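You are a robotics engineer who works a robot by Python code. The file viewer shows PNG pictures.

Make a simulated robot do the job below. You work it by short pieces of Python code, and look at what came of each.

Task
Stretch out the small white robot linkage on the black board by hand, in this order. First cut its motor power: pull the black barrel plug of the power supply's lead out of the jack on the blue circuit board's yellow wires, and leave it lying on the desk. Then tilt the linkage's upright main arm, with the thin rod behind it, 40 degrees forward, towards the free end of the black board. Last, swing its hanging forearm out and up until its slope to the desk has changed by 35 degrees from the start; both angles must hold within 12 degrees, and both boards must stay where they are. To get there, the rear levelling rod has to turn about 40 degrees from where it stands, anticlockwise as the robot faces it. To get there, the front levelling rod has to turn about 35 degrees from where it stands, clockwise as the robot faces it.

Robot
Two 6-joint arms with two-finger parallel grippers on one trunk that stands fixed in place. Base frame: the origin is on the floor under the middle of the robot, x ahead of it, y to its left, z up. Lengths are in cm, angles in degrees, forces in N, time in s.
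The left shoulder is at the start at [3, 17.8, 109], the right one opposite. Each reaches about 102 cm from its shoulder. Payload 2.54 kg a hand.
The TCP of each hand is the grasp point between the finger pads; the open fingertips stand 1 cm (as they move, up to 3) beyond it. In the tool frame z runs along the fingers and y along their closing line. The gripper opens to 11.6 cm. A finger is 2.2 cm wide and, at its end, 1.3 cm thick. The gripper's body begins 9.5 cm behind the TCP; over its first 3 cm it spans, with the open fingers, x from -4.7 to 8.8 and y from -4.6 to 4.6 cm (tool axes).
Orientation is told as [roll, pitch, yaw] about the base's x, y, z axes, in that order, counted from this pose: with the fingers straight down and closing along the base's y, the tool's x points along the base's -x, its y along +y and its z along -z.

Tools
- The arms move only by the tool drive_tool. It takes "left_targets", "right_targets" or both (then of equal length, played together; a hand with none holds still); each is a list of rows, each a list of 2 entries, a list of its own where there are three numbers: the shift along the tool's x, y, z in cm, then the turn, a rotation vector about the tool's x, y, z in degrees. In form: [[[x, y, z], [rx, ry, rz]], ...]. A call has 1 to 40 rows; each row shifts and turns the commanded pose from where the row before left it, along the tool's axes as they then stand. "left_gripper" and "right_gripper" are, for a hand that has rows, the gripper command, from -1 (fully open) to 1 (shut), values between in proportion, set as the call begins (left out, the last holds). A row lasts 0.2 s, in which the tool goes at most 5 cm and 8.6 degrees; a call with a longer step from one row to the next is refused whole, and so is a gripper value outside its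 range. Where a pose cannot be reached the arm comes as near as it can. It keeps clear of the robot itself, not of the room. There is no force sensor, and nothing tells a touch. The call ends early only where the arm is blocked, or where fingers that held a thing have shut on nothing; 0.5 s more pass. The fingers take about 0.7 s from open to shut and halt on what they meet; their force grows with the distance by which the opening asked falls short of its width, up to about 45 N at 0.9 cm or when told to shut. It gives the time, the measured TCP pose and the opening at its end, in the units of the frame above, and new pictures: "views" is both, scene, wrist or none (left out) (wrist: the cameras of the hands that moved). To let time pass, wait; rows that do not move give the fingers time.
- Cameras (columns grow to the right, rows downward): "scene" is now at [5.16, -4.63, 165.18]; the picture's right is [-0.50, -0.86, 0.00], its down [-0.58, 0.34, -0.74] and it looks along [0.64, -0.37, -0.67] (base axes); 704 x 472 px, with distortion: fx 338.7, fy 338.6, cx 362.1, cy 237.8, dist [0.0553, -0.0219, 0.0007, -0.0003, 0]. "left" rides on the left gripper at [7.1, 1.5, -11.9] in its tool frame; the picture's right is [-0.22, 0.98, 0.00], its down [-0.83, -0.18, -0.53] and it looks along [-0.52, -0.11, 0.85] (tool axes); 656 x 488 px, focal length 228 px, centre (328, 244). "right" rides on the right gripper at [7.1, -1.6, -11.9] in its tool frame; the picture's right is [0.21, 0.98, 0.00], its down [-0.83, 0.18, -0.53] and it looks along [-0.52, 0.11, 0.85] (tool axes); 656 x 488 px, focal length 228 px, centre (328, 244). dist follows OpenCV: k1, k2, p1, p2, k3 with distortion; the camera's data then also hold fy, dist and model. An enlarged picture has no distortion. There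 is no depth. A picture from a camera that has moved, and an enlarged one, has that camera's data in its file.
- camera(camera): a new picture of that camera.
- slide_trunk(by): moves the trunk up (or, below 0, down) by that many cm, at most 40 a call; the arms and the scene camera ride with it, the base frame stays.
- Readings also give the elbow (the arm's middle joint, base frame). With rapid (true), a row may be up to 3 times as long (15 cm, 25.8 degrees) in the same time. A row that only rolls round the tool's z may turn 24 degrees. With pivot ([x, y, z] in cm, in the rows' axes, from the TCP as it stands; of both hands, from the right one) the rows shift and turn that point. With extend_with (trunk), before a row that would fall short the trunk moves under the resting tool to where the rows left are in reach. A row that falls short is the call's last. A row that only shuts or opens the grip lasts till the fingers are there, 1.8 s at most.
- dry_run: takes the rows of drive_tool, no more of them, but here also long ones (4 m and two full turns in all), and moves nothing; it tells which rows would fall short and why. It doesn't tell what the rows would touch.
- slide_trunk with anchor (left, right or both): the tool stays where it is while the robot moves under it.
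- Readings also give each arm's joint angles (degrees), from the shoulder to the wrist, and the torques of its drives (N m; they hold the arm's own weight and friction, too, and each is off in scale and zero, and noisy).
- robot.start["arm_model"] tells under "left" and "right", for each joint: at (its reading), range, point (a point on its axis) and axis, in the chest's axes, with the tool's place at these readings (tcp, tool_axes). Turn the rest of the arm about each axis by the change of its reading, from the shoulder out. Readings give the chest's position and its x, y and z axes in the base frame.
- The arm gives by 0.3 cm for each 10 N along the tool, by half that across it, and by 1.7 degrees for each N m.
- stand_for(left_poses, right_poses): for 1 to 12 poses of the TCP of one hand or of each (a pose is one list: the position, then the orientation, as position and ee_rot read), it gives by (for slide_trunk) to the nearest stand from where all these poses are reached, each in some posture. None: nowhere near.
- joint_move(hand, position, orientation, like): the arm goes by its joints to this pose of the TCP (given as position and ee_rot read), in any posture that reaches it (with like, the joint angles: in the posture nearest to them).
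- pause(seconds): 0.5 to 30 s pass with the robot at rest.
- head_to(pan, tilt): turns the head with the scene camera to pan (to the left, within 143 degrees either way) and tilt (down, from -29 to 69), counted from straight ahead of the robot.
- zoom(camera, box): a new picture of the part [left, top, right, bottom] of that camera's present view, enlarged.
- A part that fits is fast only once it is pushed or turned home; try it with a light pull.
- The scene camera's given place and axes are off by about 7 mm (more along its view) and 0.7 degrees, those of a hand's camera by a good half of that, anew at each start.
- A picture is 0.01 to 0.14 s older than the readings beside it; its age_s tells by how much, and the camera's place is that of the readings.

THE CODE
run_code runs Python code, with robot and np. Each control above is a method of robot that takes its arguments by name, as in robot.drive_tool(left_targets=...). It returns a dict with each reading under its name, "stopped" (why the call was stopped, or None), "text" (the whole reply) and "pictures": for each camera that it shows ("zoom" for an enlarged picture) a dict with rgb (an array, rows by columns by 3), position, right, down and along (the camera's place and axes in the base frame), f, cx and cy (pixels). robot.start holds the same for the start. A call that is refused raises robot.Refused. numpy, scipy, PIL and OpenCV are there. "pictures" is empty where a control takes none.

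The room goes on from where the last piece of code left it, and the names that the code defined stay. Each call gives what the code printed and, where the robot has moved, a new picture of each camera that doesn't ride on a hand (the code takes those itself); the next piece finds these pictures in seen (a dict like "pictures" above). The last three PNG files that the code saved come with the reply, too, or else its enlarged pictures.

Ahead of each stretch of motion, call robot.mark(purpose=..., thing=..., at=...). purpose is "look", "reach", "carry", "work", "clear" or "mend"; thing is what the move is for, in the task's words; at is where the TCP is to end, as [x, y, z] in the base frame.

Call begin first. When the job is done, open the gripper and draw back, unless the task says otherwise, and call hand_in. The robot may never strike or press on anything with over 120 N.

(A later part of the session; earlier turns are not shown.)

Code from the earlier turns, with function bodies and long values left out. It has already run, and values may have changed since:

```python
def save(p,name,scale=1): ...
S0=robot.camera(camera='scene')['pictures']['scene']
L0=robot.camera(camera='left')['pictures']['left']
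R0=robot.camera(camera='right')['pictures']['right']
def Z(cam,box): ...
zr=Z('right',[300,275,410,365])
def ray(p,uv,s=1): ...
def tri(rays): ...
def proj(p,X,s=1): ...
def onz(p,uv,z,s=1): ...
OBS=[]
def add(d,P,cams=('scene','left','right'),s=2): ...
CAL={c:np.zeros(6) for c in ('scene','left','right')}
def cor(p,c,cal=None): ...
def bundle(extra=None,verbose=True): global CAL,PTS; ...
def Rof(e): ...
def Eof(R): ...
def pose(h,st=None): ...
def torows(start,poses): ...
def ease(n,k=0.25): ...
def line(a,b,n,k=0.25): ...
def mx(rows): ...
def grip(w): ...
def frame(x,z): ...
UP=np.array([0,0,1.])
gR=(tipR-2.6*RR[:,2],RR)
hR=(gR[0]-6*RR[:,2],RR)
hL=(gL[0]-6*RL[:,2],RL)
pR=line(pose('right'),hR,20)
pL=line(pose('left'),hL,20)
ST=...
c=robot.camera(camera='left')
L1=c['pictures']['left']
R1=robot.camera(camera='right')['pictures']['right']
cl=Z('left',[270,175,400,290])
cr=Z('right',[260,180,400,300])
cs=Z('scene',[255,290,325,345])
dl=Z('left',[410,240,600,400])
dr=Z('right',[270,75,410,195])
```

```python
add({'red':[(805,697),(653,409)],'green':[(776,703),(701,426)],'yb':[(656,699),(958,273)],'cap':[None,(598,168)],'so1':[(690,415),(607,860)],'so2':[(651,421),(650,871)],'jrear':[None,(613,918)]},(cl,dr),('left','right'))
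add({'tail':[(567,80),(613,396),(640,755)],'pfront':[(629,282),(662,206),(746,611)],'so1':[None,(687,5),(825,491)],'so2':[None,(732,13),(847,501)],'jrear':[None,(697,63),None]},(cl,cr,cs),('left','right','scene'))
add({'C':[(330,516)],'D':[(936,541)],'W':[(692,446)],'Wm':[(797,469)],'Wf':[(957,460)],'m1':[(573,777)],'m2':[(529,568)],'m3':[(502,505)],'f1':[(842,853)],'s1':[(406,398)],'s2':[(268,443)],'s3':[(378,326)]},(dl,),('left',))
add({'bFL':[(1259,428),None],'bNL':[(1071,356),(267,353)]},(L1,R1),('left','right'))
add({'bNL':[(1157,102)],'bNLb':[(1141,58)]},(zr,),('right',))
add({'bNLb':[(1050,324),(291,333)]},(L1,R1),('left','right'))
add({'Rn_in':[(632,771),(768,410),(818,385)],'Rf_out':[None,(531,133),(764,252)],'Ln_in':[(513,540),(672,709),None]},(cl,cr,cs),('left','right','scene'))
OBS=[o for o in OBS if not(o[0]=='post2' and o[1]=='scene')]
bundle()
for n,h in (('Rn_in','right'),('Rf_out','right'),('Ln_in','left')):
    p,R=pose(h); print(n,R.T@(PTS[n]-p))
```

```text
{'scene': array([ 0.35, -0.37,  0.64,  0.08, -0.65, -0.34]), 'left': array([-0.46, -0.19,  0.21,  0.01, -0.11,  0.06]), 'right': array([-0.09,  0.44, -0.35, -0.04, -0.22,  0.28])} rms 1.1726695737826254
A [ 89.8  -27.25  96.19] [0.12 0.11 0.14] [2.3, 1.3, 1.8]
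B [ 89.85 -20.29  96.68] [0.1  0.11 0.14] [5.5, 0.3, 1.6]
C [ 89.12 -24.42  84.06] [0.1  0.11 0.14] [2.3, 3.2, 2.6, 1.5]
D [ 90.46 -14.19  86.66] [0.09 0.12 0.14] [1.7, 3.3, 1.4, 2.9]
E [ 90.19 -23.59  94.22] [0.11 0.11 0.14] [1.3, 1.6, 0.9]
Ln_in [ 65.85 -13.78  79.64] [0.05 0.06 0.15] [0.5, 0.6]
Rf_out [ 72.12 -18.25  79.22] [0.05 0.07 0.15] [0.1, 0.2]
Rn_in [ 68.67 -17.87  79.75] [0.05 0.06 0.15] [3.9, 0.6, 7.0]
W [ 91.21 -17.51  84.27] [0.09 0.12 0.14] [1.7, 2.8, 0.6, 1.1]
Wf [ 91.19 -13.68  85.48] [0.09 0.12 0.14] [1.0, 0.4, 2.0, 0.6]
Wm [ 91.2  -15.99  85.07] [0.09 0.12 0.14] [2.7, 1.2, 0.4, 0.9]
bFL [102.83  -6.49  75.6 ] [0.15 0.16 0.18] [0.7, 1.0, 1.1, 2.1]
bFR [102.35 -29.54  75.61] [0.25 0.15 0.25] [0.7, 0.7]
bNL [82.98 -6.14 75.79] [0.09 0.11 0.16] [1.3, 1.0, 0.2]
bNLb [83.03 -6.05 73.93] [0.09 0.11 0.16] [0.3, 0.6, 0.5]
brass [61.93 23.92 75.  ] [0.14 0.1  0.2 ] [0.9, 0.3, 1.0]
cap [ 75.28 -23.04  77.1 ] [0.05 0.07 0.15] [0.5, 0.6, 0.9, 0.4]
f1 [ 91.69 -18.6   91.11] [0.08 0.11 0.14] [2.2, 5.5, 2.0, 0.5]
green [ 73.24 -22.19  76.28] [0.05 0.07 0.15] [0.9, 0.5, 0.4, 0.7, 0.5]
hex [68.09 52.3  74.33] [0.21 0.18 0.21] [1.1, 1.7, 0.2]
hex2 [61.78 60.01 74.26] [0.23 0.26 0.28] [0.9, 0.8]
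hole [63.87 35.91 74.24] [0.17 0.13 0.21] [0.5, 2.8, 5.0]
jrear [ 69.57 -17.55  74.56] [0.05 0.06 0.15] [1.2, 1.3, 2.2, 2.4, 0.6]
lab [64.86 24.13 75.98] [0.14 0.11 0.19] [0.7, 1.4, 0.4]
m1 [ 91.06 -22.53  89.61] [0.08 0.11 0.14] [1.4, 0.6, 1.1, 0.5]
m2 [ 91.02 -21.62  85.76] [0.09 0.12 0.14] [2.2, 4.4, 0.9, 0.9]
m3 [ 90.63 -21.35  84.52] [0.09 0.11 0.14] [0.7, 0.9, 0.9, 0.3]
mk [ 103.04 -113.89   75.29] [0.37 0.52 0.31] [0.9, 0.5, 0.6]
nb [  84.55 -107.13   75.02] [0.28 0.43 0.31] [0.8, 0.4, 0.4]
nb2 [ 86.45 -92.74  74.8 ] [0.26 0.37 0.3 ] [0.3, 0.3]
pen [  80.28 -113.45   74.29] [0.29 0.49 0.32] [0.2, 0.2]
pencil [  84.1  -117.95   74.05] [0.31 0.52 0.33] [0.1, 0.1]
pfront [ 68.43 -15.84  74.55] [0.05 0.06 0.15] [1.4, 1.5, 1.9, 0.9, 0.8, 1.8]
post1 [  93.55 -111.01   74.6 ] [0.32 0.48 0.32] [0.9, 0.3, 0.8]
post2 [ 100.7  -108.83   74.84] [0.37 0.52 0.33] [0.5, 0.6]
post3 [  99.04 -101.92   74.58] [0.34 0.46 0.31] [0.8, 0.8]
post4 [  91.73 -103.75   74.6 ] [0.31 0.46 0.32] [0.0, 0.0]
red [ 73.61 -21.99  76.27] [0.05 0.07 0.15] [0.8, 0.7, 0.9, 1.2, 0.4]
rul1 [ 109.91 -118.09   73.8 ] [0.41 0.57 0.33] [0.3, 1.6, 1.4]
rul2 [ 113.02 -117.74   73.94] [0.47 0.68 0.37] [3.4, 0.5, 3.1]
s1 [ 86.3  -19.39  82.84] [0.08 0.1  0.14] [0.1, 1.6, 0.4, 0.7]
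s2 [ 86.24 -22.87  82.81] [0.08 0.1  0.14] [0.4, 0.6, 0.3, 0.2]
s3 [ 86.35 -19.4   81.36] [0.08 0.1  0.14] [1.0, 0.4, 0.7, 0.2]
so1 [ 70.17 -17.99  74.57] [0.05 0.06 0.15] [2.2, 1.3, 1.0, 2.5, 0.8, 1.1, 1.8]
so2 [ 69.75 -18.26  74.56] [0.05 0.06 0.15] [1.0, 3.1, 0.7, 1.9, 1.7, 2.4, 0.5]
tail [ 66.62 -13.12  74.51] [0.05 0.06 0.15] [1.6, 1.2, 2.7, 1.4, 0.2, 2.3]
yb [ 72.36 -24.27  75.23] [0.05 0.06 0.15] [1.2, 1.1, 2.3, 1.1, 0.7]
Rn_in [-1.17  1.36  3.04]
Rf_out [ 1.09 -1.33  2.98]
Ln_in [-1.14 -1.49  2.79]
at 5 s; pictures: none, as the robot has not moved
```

```python
HP={h:pose(h) for h in ('left','right')}
def extra(cal,X):
    T={n:HP[h][1].T@(X[n]-HP[h][0]) for n,h in (('Rn_in','right'),('Rf_out','right'),('Ln_in','left'))}
    t=np.mean([v[2] for v in T.values()]); w=1.36; r=[]
    r+=list((T['Rn_in']-[-1.1,w,t])/.04)+list((T['Rf_out']-[1.1,-w,t])/.04)+list((T['Ln_in']-[-1.1,-w,t])/.04)
    for h,p,tc,uv in (('right',cr,[1.1,w,t],(829,196)),('left',cl,[1.1,-w,t],(446,315)),('left',cl,[1.1,w,t],(768,245))):
        r+=list((proj(cor(p,h,cal),HP[h][0]+HP[h][1]@tc,2)-uv)/6)
    return r
bundle(extra,False)
print(CAL)
for n,h in (('Rn_in','right'),('Rf_out','right'),('Ln_in','left')):
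    p,R=pose(h); print(n,R.T@(PTS[n]-p))
for n in 'jrear pfront tail so1 so2 bNLb bNL rul1 rul2 A B C D E W'.split(): print(n,PTS[n])
print(np.array(extra(CAL,PTS)))
u=PTS['tail']-PTS['jrear'];u[2]=0;u/=np.linalg.norm(u)
q=cor(cr,'right');zc=PTS['jrear'][2]
for nm,a_,b_ in (('jack body',(652,100),(725,112)),('flange',(631,140),(722,155)),('barrel',(641,195),(686,202)),('plug',(606,260),(682,272)),('plug shoulder',(595,312),(668,324))):
    A_,B_=onz(q,a_,zc,2),onz(q,b_,zc,2); print(nm,np.linalg.norm(A_-B_),((A_+B_)/2-PTS['jrear'])@u)
print((PTS['pfront']-PTS['jrear'])@u,(PTS['tail']-PTS['jrear'])@u,u)
```

```text
{'scene': array([ 0.41, -0.25,  0.61,  0.14, -0.68, -0.33]), 'left': array([-0.43, -0.3 ,  0.24, -0.08, -0.11,  0.06]), 'right': array([-0.11,  0.33, -0.32, -0.14, -0.22,  0.26])}
Rn_in [-1.12  1.33  3.11]
Rf_out [ 1.13 -1.37  3.05]
Ln_in [-1.11 -1.45  2.89]
jrear [ 69.61 -17.55  74.47]
pfront [ 68.47 -15.84  74.46]
tail [ 66.66 -13.11  74.42]
so1 [ 70.21 -17.99  74.48]
so2 [ 69.79 -18.26  74.47]
bNLb [83.07 -6.04 73.84]
bNL [83.03 -6.13 75.71]
rul1 [ 109.92 -118.07   73.84]
rul2 [ 113.02 -117.71   73.99]
A [ 89.84 -27.26  96.14]
B [ 89.89 -20.29  96.63]
C [ 89.18 -24.43  83.99]
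D [ 90.53 -14.18  86.59]
E [ 90.24 -23.59  94.17]
W [ 91.27 -17.5   84.2 ]
[-0.43 -0.81  2.4   0.8  -0.16  0.8  -0.22 -2.35 -3.2   0.78  0.71  2.47
 -1.41  2.85 -0.81]
jack body 0.8532783529346127 0.5766137101078141
flange 1.0851609839188947 1.1724103733657791
barrel 0.5492115766162854 1.9336327921592578
plug 0.9601788728095944 3.009441358463367
plug shoulder 0.9488684239998197 3.8832268360056994
2.055115224037317 5.3296383318648575 [-0.55  0.83  0.  ]
at 5 s; pictures: none, as the robot has not moved
```

```python
DESK=73.87
a,b=np.radians(8),np.radians(28)
RR=frame(-u,u*np.sin(a)-UP*np.cos(a)); RL=frame(u,-u*np.sin(b)-UP*np.cos(b))
tipR=PTS['jrear']+0.3*u; tipR[2]=DESK+0.07+1.1*np.sin(a)
tipL=PTS['jrear']+3.1*u; tipL[2]=DESK+0.05+1.1*np.sin(b)
gR=(tipR-3.08*RR[:,2],RR); gL=(tipL-2.93*RL[:,2],RL)
aR=(gR[0]-0.4*RR[:,2],RR); aL=(gL[0]-0.4*RL[:,2],RL)
rR=torows(pose('right'),line(pose('right'),aR,8)); rL=torows(pose('left'),line(pose('left'),aL,8))
d=robot.dry_run(left_targets=rL+[[[0,0,.4],[0,0,0]]],right_targets=rR+[[[0,0,.4],[0,0,0]]])['text']; print(d)
if d.startswith('every'):
    robot.mark(purpose='reach',thing='jack on the yellow wires (right hand) and black barrel plug (left hand)',at=[float(v) for v in gR[0]])
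    ST=robot.drive_tool(left_targets=rL,right_targets=rR)
    print(ST['text']); print(aR[0],aL[0])
    el=Z('left',[280,170,390,260]); er=Z('right',[275,160,385,250]); es=Z('scene',[265,295,325,345])
    save(el,'l.png',2);save(er,'r.png',2);save(es,'s.png',2)
```

```text
every row is in reach
time: 7.6
left_position: [66.99, -13.68, 77.41]
left_ee_rot: [-0.2, -28.0, -56.4]
left_opening: 2.59
left_joint angles: [-20.8, 62.4, 0.0, 142.6, 17.3, 67.4, -39.1]
left_joint torques: [-0.5, -28.77, -0.08, -10.28, 0.36, -0.72, -0.03]
left_elbow: [32.27, 6.78, 125.42]
right_position: [69.72, -17.56, 77.47]
right_ee_rot: [-0.2, -8.2, 123.7]
right_opening: 2.59
right_joint angles: [2.2, 67.7, 0.0, 128.6, 6.7, 94.5, -125.6]
right_joint torques: [-0.22, -28.78, -0.18, -10.58, 0.06, 0.01, -0.19]
right_elbow: [35.54, -18.9, 122.38]
left joints allow a turn about the tool's z of: [130.0, -210.0]
right joints allow a turn about the tool's z of: [290.0, -40.0]
trunk travel left (down, up): [-13.8, 40.2]
chest position: [0.43, -0.03, 108.92]
chest axes: [[1.0, 0.0, -0.0041], [0.0, 1.0, 0.0009], [0.0041, -0.0009, 1.0]]
head pan, tilt: [-30.2, 42.0]
[ 69.71 -17.7   77.54] [ 67.03 -13.66  77.38]
at 8 s; pictures: scene, l.png, r.png, s.png
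```

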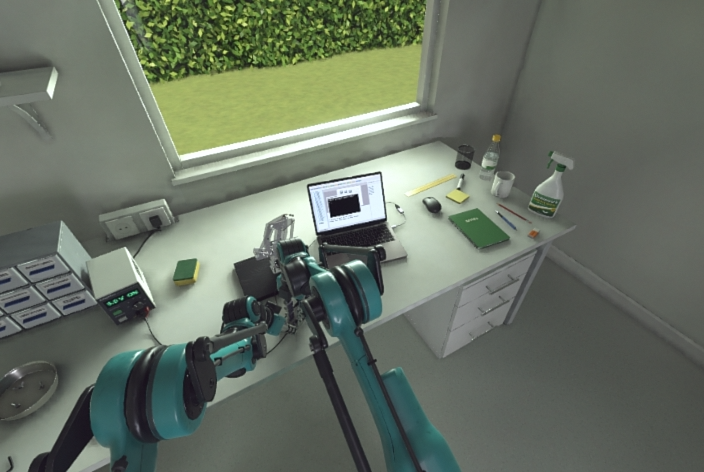

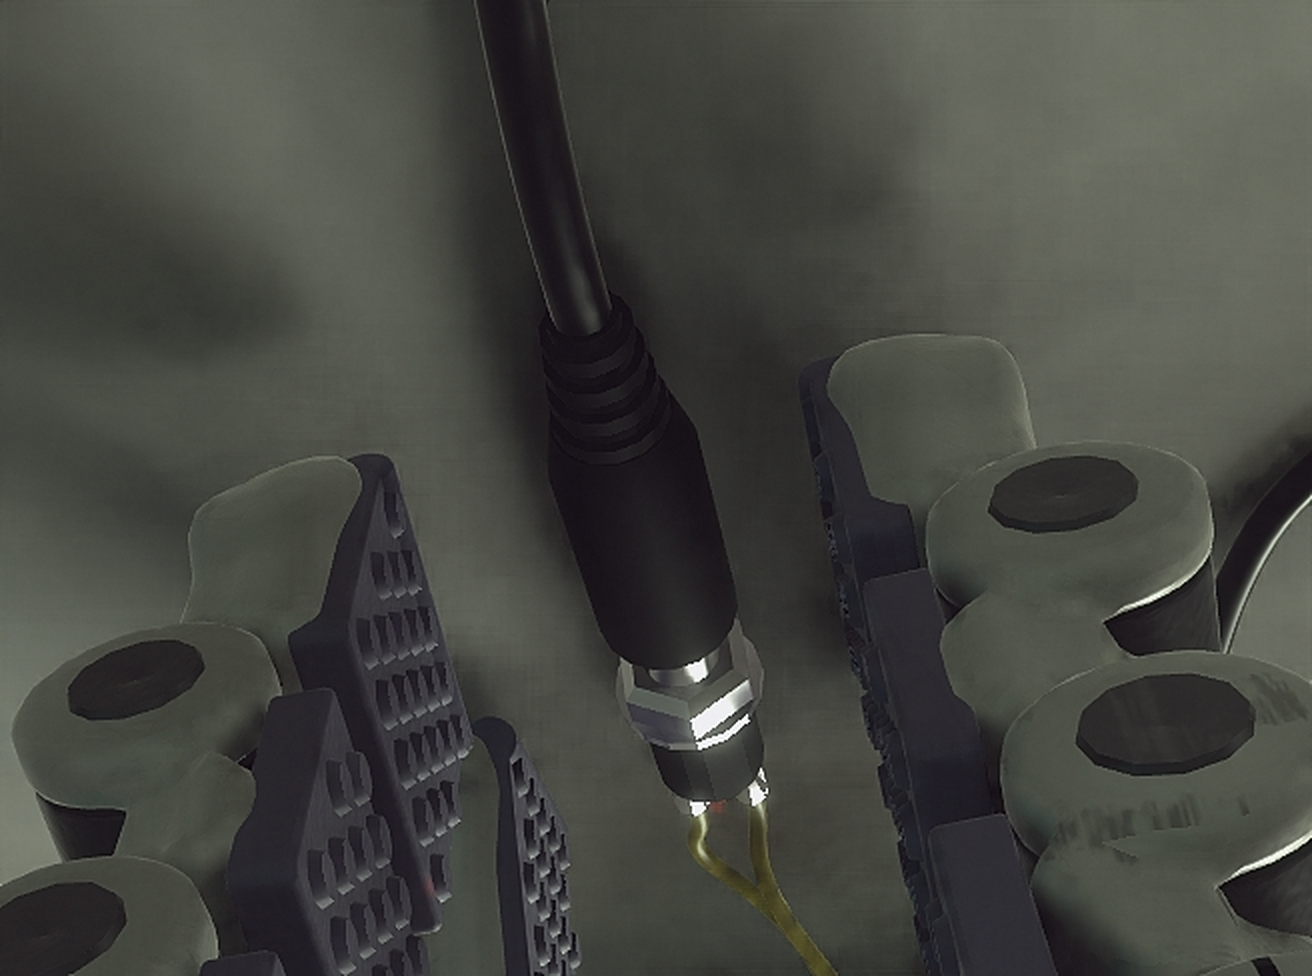

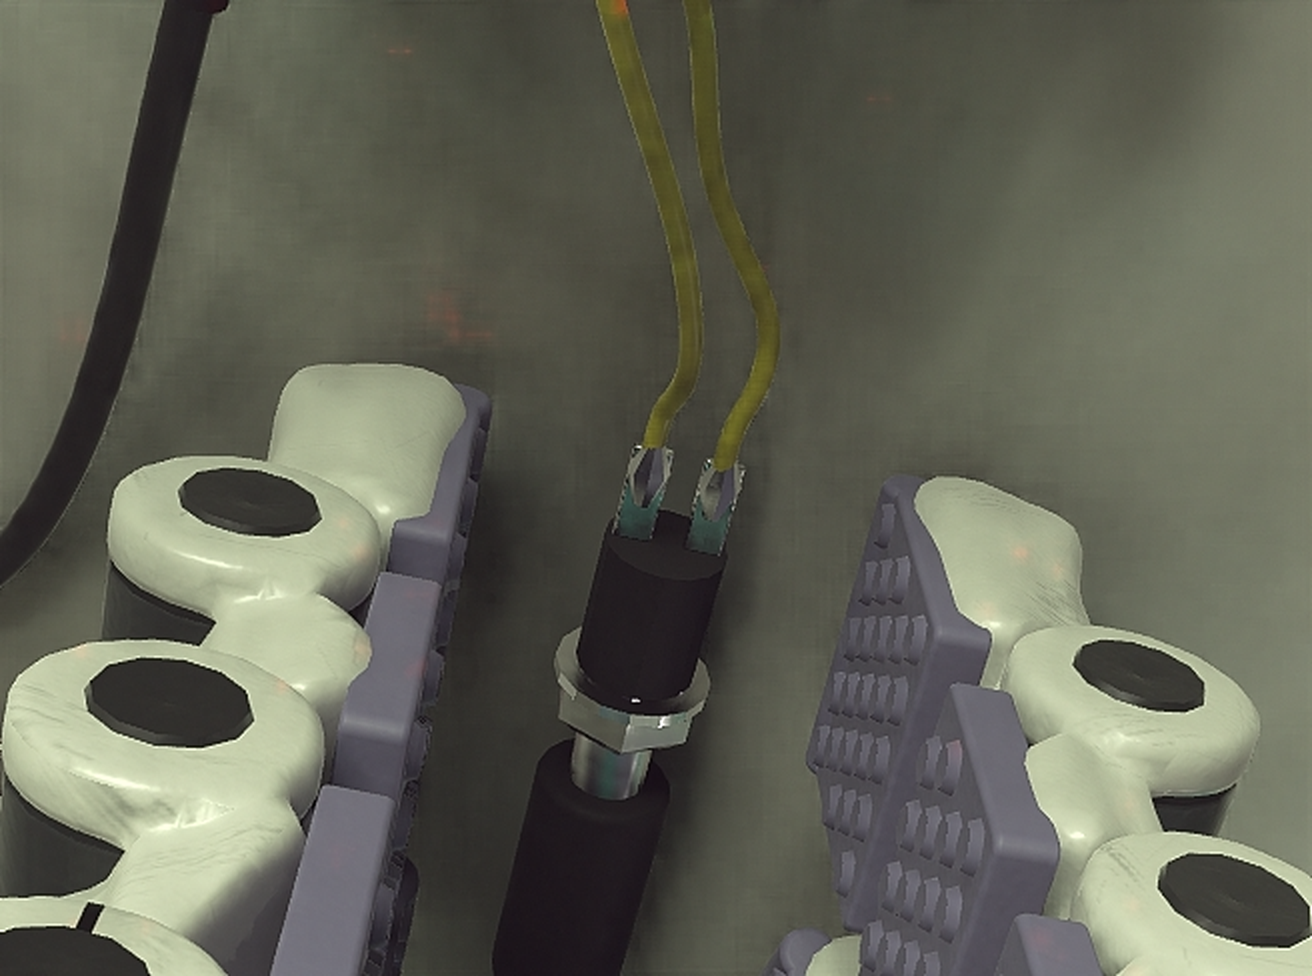

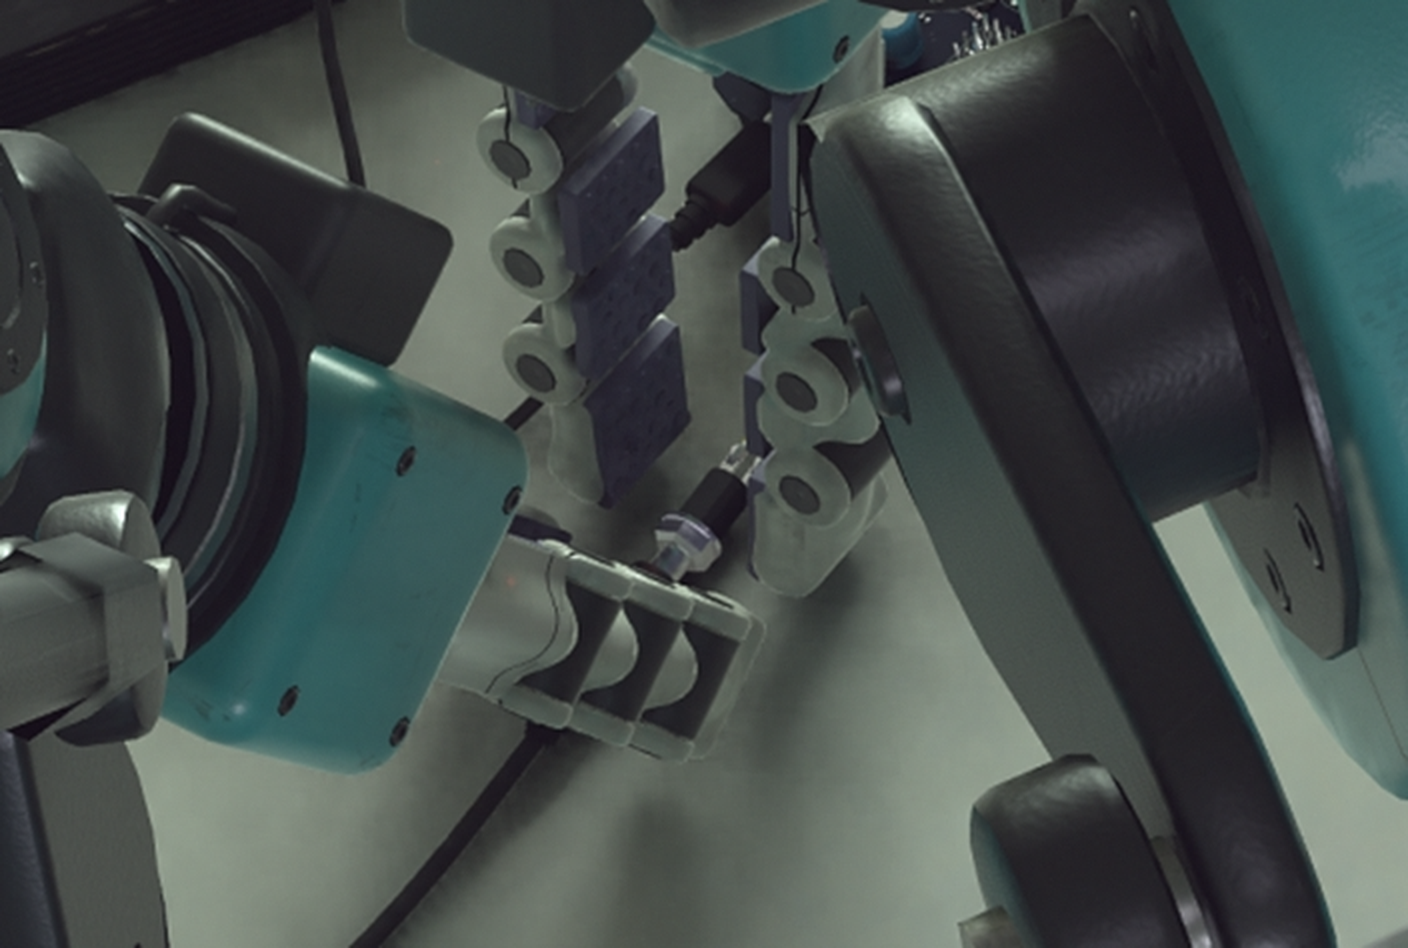

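```python
def T(*o): return tri([ray(cor(p,c),uv,2) for c,p,uv in o])
v=np.cross(UP,u)
def rel(X): d=X-PTS['jrear']; return np.array([d@u,d@v,d[2]])
for n,o in {'Rn_in':(('left',el,(513,722)),('right',er,(806,768))),'Rf_out':(('right',er,(490,396)),('scene',es,(691,418))),'so1':(('left',el,(757,800)),('right',er,(653,447))),'so2':(('left',el,(697,812)),('right',er,(726,466))),'Ln_in':(('left',el,(474,748)),('right',er,(783,935)))}.items():
    X,e=T(*o); print(n,rel(X),e)
for n in ('tail','pfront','jrear'): print(n,proj(cor(el,'left'),PTS[n],2),proj(cor(er,'right'),PTS[n],2))
for h in ('left','right'):
    p,R=pose(h); print(h,[R.T@(PTS[n]-p) for n in ('tail','pfront','jrear')])
```

```text
Rn_in [1.6  1.32 0.29] [0.09, 0.09]
Rf_out [-0.7  -1.39  0.  ] [0.08, 0.08]
so1 [-0.57 -0.25  0.08] [0.11, 0.11]
so2 [-0.54  0.24  0.1 ] [0.11, 0.11]
Ln_in [2.55 1.41 1.03] [0.12, 0.12]
tail [599.24 315.51] [ 542.51 1073.22]
pfront [685.46 615.93] [625.59 762.31]
jrear [727.16 758.94] [688.12 525.41]
left [array([1.99, 0.05, 2.33]), array([-0.92,  0.05,  3.83]), array([-2.74,  0.06,  4.79])]
right [array([-4.91,  0.09,  3.79]), array([-1.68,  0.1 ,  3.28]), array([0.36, 0.09, 2.98])]
at 8 s; pictures: none, as the robot has not moved
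```

```python
def shift(h,d,n,k=0.25):
    p=pose(h); return torows(p,line(p,(p[0]+np.array(d,float),p[1]),n,k))
ZERO=[[0,0,0],[0,0,0]]
robot.mark(purpose='reach',thing='jack on the yellow wires (right hand) and black barrel plug (left hand)',at=[float(v) for v in gR[0]])
ST=robot.drive_tool(left_targets=shift('left',-0.42*UP-0.35*u,2),right_targets=shift('right',-0.40*UP-0.12*u,2))
print(ST['text'])
ST=robot.drive_tool(left_targets=[ZERO],right_targets=[ZERO],left_gripper=1,right_gripper=1)
print(ST['text'])
el=Z('left',[280,170,390,260]); er=Z('right',[275,160,385,250]); es=Z('scene',[265,295,325,345])
save(el,'l.png',2);save(er,'r.png',2);save(es,'s.png',2)
```

```text
time: 8.4
left_position: [67.02, -13.76, 77.2]
left_ee_rot: [-0.2, -28.0, -56.4]
left_opening: 2.59
left_joint angles: [-20.9, 63.1, 0.0, 142.5, 17.2, 67.4, -38.9]
left_joint torques: [-1.87, -26.9, -0.68, -10.08, 0.39, -0.76, 0.03]
left_elbow: [32.33, 6.38, 124.9]
right_position: [69.68, -17.74, 76.99]
right_ee_rot: [-0.2, -8.2, 123.7]
right_opening: 2.59
right_joint angles: [2.3, 68.2, 0.0, 128.7, 6.7, 94.5, -125.8]
right_joint torques: [0.38, -28.42, -0.01, -10.5, 0.05, 0.04, -0.07]
right_elbow: [35.79, -19.5, 122.38]
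left joints allow a turn about the tool's z of: [130.0, -210.0]
right joints allow a turn about the tool's z of: [290.0, -40.0]
trunk travel left (down, up): [-13.8, 40.2]
chest position: [0.39, -0.07, 109.01]
chest axes: [[1.0, 0.0001, -0.0036], [-0.0001, 1.0, 0.0006], [0.0036, -0.0006, 1.0]]
head pan, tilt: [-30.2, 42.0]
time: 9.6
left_position: [67.1, -13.88, 77.02]
left_ee_rot: [0.4, -28.0, -56.5]
left_opening: 1.04
left_joint angles: [-21.1, 63.2, 0.0, 142.7, 16.8, 67.1, -38.7]
left_joint torques: [-0.55, -27.82, -0.67, -10.07, 0.57, -0.28, -0.02]
left_elbow: [32.25, 6.59, 124.98]
right_position: [69.65, -17.75, 76.94]
right_ee_rot: [-0.3, -7.9, 123.8]
right_opening: 1.09
right_joint angles: [2.3, 68.0, 0.0, 129.0, 6.5, 94.2, -125.8]
right_joint torques: [0.15, -28.28, -0.47, -10.76, 0.14, -0.23, 0.01]
right_elbow: [36.13, -19.09, 122.35]
left joints allow a turn about the tool's z of: [130.0, -210.0]
right joints allow a turn about the tool's z of: [290.0, -40.0]
trunk travel left (down, up): [-13.8, 40.2]
chest position: [0.42, -0.08, 109.0]
chest axes: [[1.0, 0.0, -0.0038], [0.0, 1.0, 0.0008], [0.0038, -0.0008, 1.0]]
head pan, tilt: [-30.2, 42.0]
at 10 s; pictures: scene, l.png, r.png, s.png
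```

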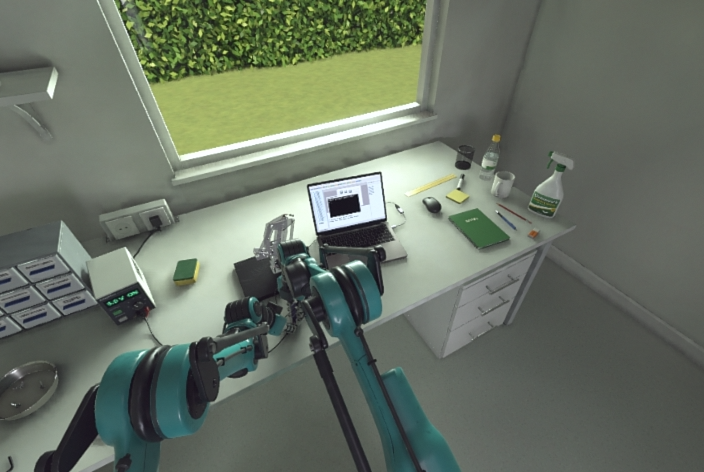

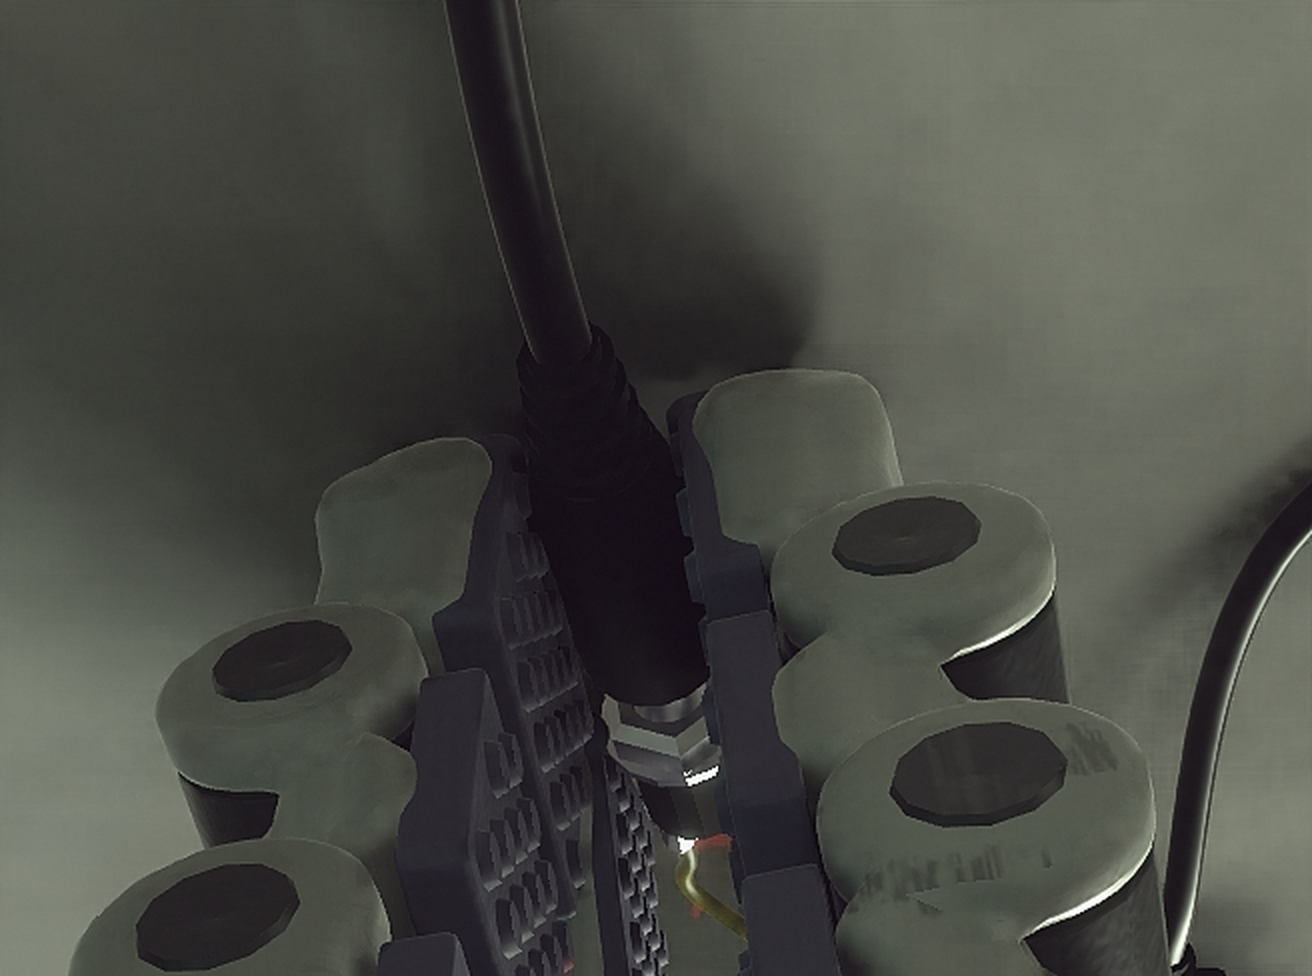

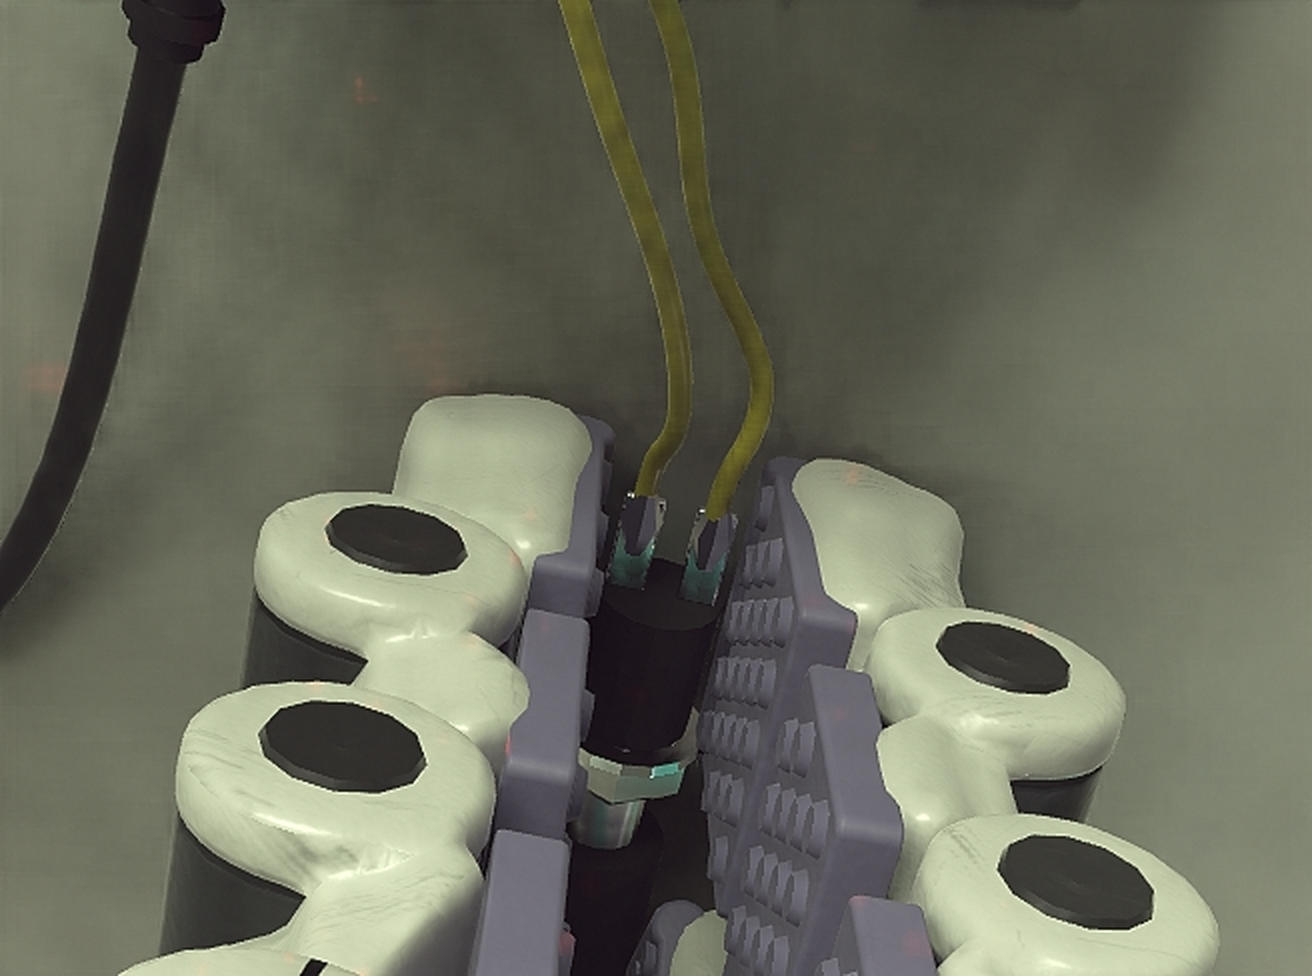

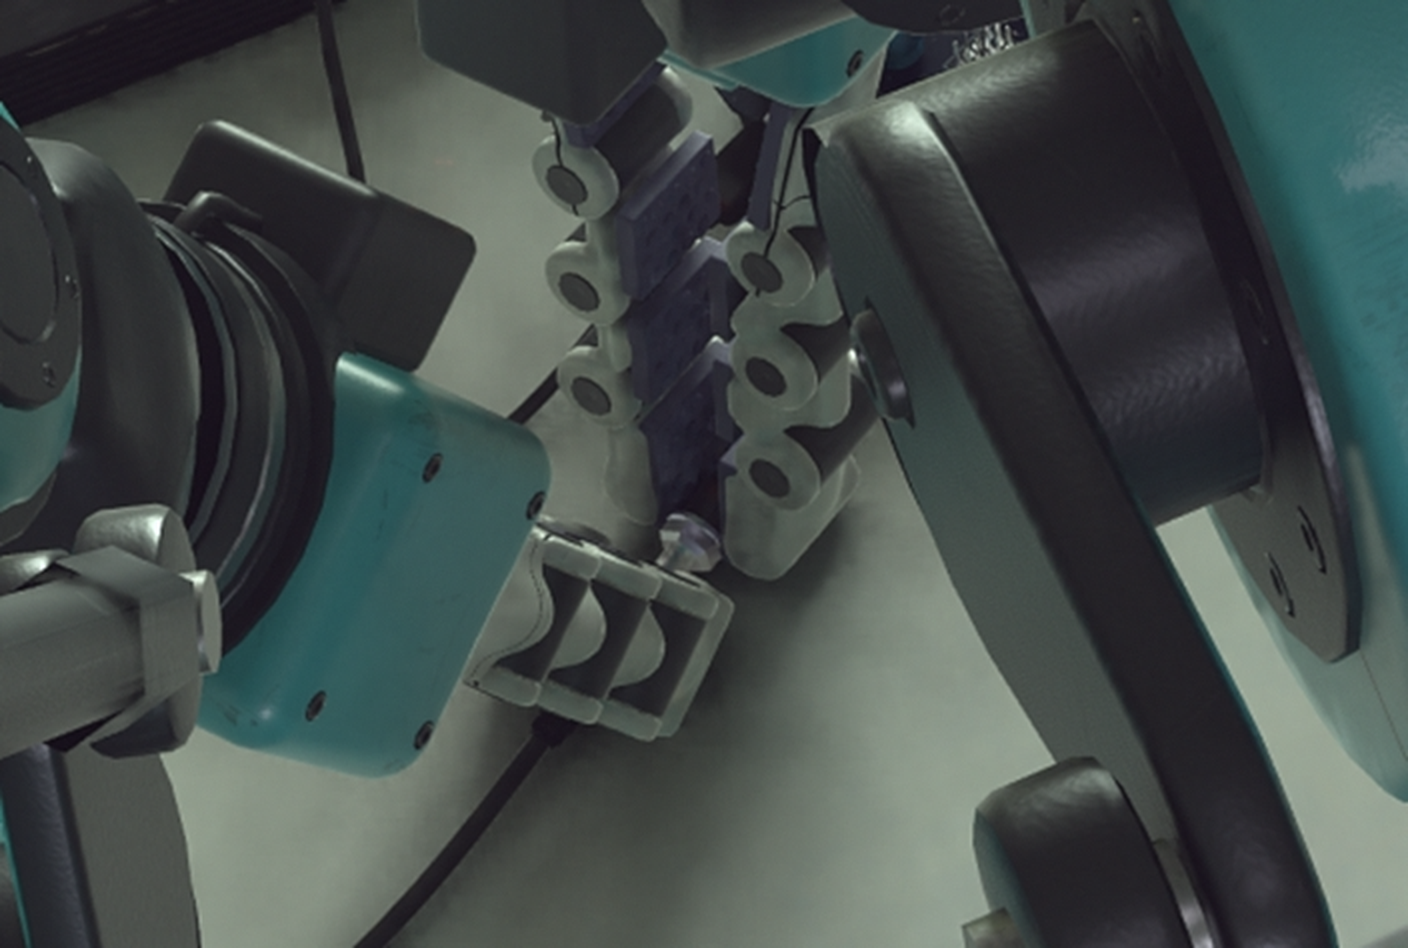

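```python
d=3.8*u+0.1*UP
robot.mark(purpose='work',thing='black barrel plug',at=[float(x) for x in pose('left')[0]+d])
ST=robot.drive_tool(left_targets=shift('left',d,9,0.35))
print(ST['text'])
el=Z('left',[270,170,400,290]); er=Z('right',[265,160,395,280]); es=Z('scene',[260,295,325,350])
save(el,'l.png',2);save(er,'r.png',2);save(es,'s.png',2)
```

```text
time: 11.8
left_position: [65.16, -10.8, 77.08]
left_ee_rot: [0.2, -27.9, -56.4]
left_opening: 1.04
left_joint angles: [-19.0, 60.3, 0.0, 147.1, 17.7, 67.8, -40.9]
left_joint torques: [0.16, -28.35, -0.74, -9.13, 0.42, -0.59, -0.09]
left_elbow: [32.02, 7.75, 126.61]
right_position: [69.64, -17.76, 76.95]
right_ee_rot: [-0.2, -8.0, 123.8]
right_opening: 1.09
right_joint angles: [2.3, 68.0, 0.0, 129.0, 6.5, 94.3, -125.8]
right_joint torques: [-0.03, -28.7, -0.04, -10.01, 0.07, -0.04, -0.05]
right_elbow: [36.13, -19.09, 122.35]
left joints allow a turn about the tool's z of: [130.0, -210.0]
trunk travel left (down, up): [-13.8, 40.2]
chest position: [0.45, -0.06, 108.95]
chest axes: [[1.0, 0.0, -0.0041], [0.0, 1.0, 0.0008], [0.0041, -0.0008, 1.0]]
head pan, tilt: [-30.2, 42.0]
at 12 s; pictures: scene, l.png, r.png, s.png
```

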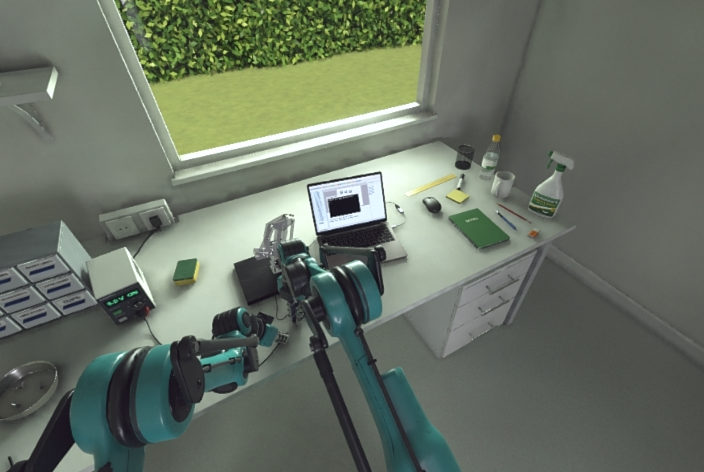

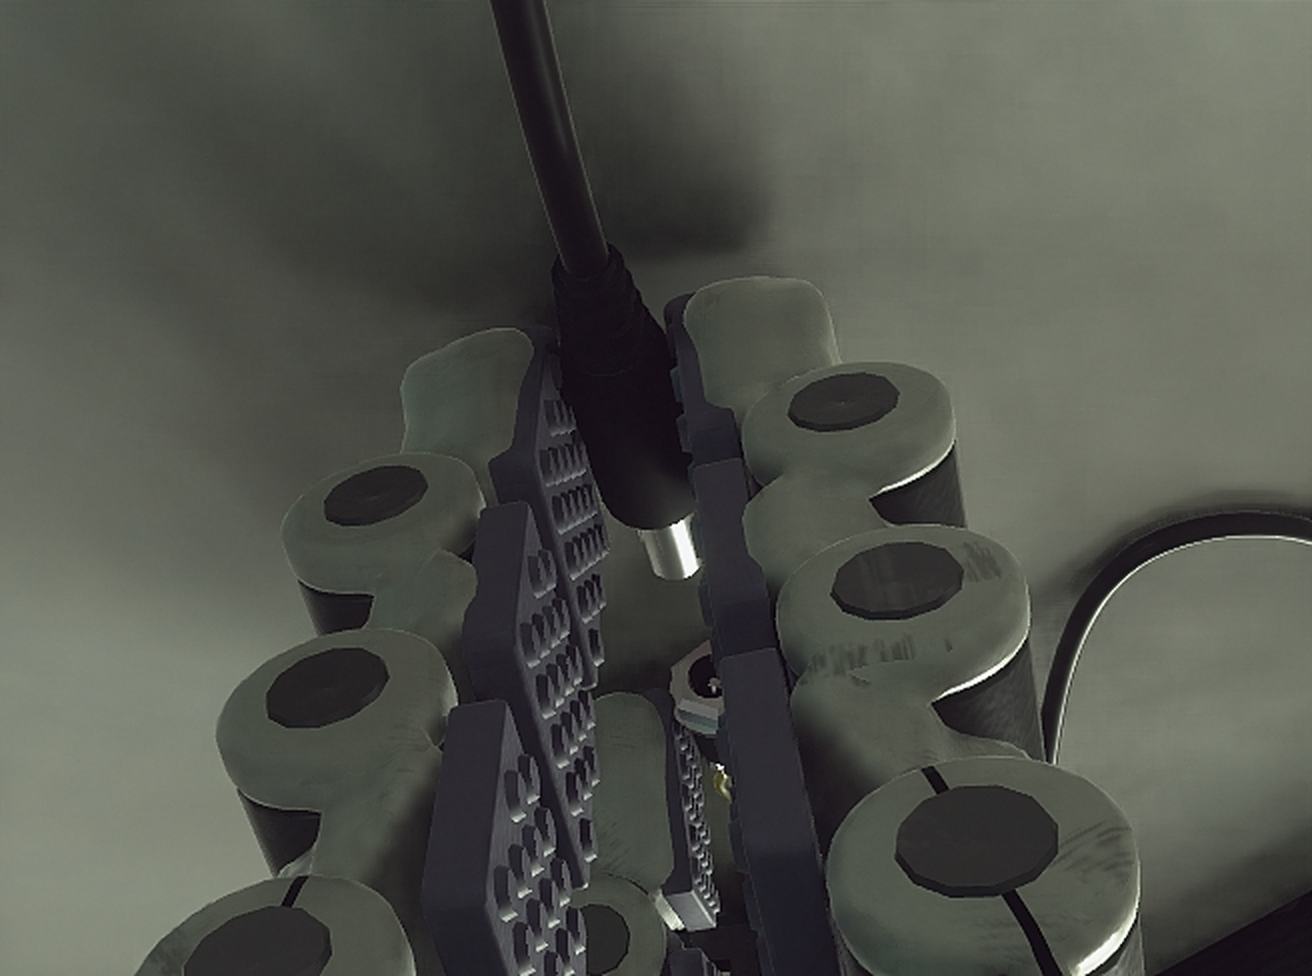

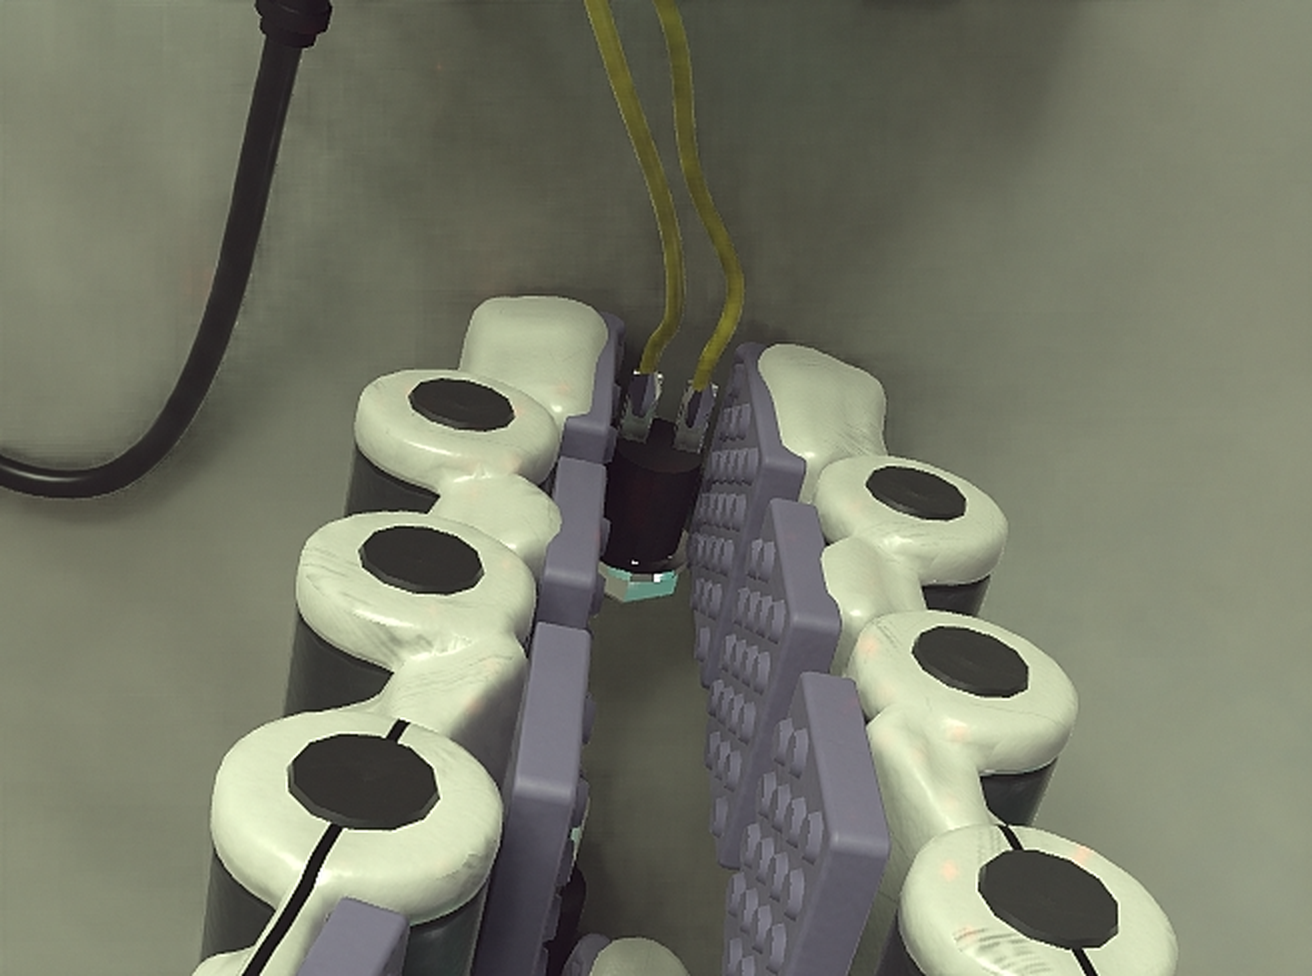

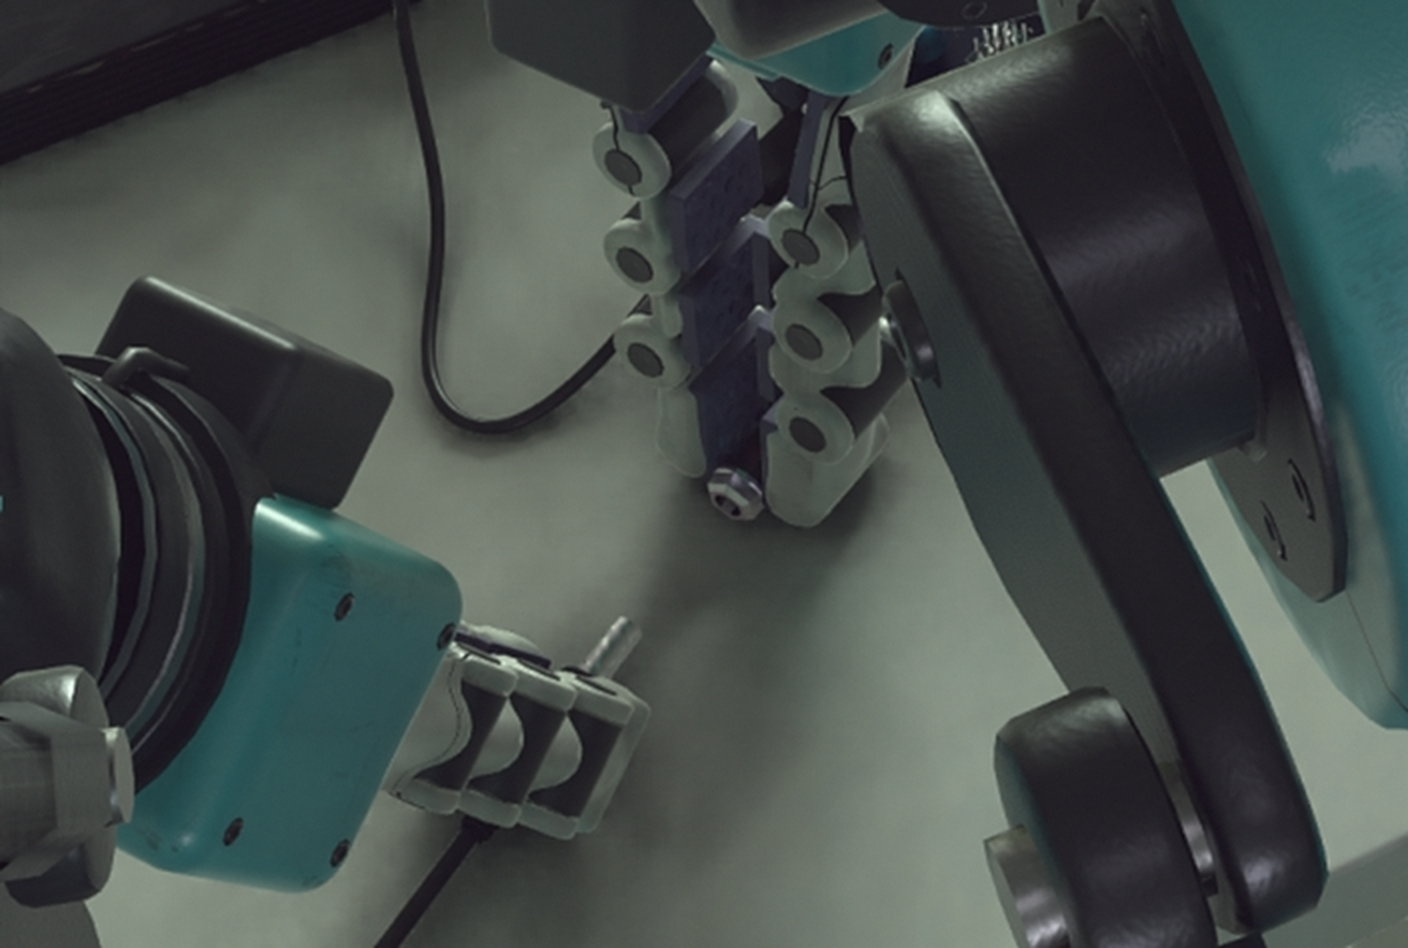

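```python
d=np.array([-0.2,2.6,-0.08])
robot.mark(purpose='carry',thing='black barrel plug',at=[float(x) for x in pose('left')[0]+d])
ST=robot.drive_tool(left_targets=shift('left',d,4))
print(ST['left_position'],ST['left_opening'],ST['stopped'])
robot.mark(purpose='clear',thing='black barrel plug and jack',at=[float(x) for x in pose('left')[0]])
ST=robot.drive_tool(left_targets=[ZERO],right_targets=[ZERO],left_gripper=grip(3.2),right_gripper=grip(2.6))
print(ST['text'])
es=Z('scene',[230,285,330,385]); save(es,'s.png',2)
save(robot.camera(camera='right')['pictures']['right'],'r.png',2)
save(robot.camera(camera='left')['pictures']['left'],'l.png',2)
```

```text
[64.89, -8.37, 77.01] 1.04 None
time: 13.7
left_position: [64.9, -8.11, 77.15]
left_ee_rot: [0.2, -28.0, -56.4]
left_opening: 3.22
left_joint angles: [-16.5, 59.5, 0.0, 148.6, 18.7, 68.6, -43.4]
left_joint torques: [0.14, -26.41, -0.63, -9.02, 0.18, -0.31, -0.03]
left_elbow: [32.41, 9.18, 126.84]
right_position: [69.73, -17.67, 77.27]
right_ee_rot: [-0.2, -8.0, 123.8]
right_opening: 2.56
right_joint angles: [2.2, 68.1, 0.0, 128.8, 6.6, 94.3, -125.8]
right_joint torques: [0.48, -28.93, -0.5, -11.35, -0.04, -0.04, -0.09]
right_elbow: [35.72, -19.13, 122.01]
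left joints allow a turn about the tool's z of: [130.0, -210.0]
right joints allow a turn about the tool's z of: [290.0, -40.0]
trunk travel left (down, up): [-13.8, 40.2]
chest position: [0.42, -0.05, 108.95]
chest axes: [[1.0, 0.0001, -0.0037], [-0.0001, 1.0, 0.0007], [0.0037, -0.0007, 1.0]]
head pan, tilt: [-30.2, 42.0]
at 14 s; pictures: scene, s.png, r.png, l.png
```

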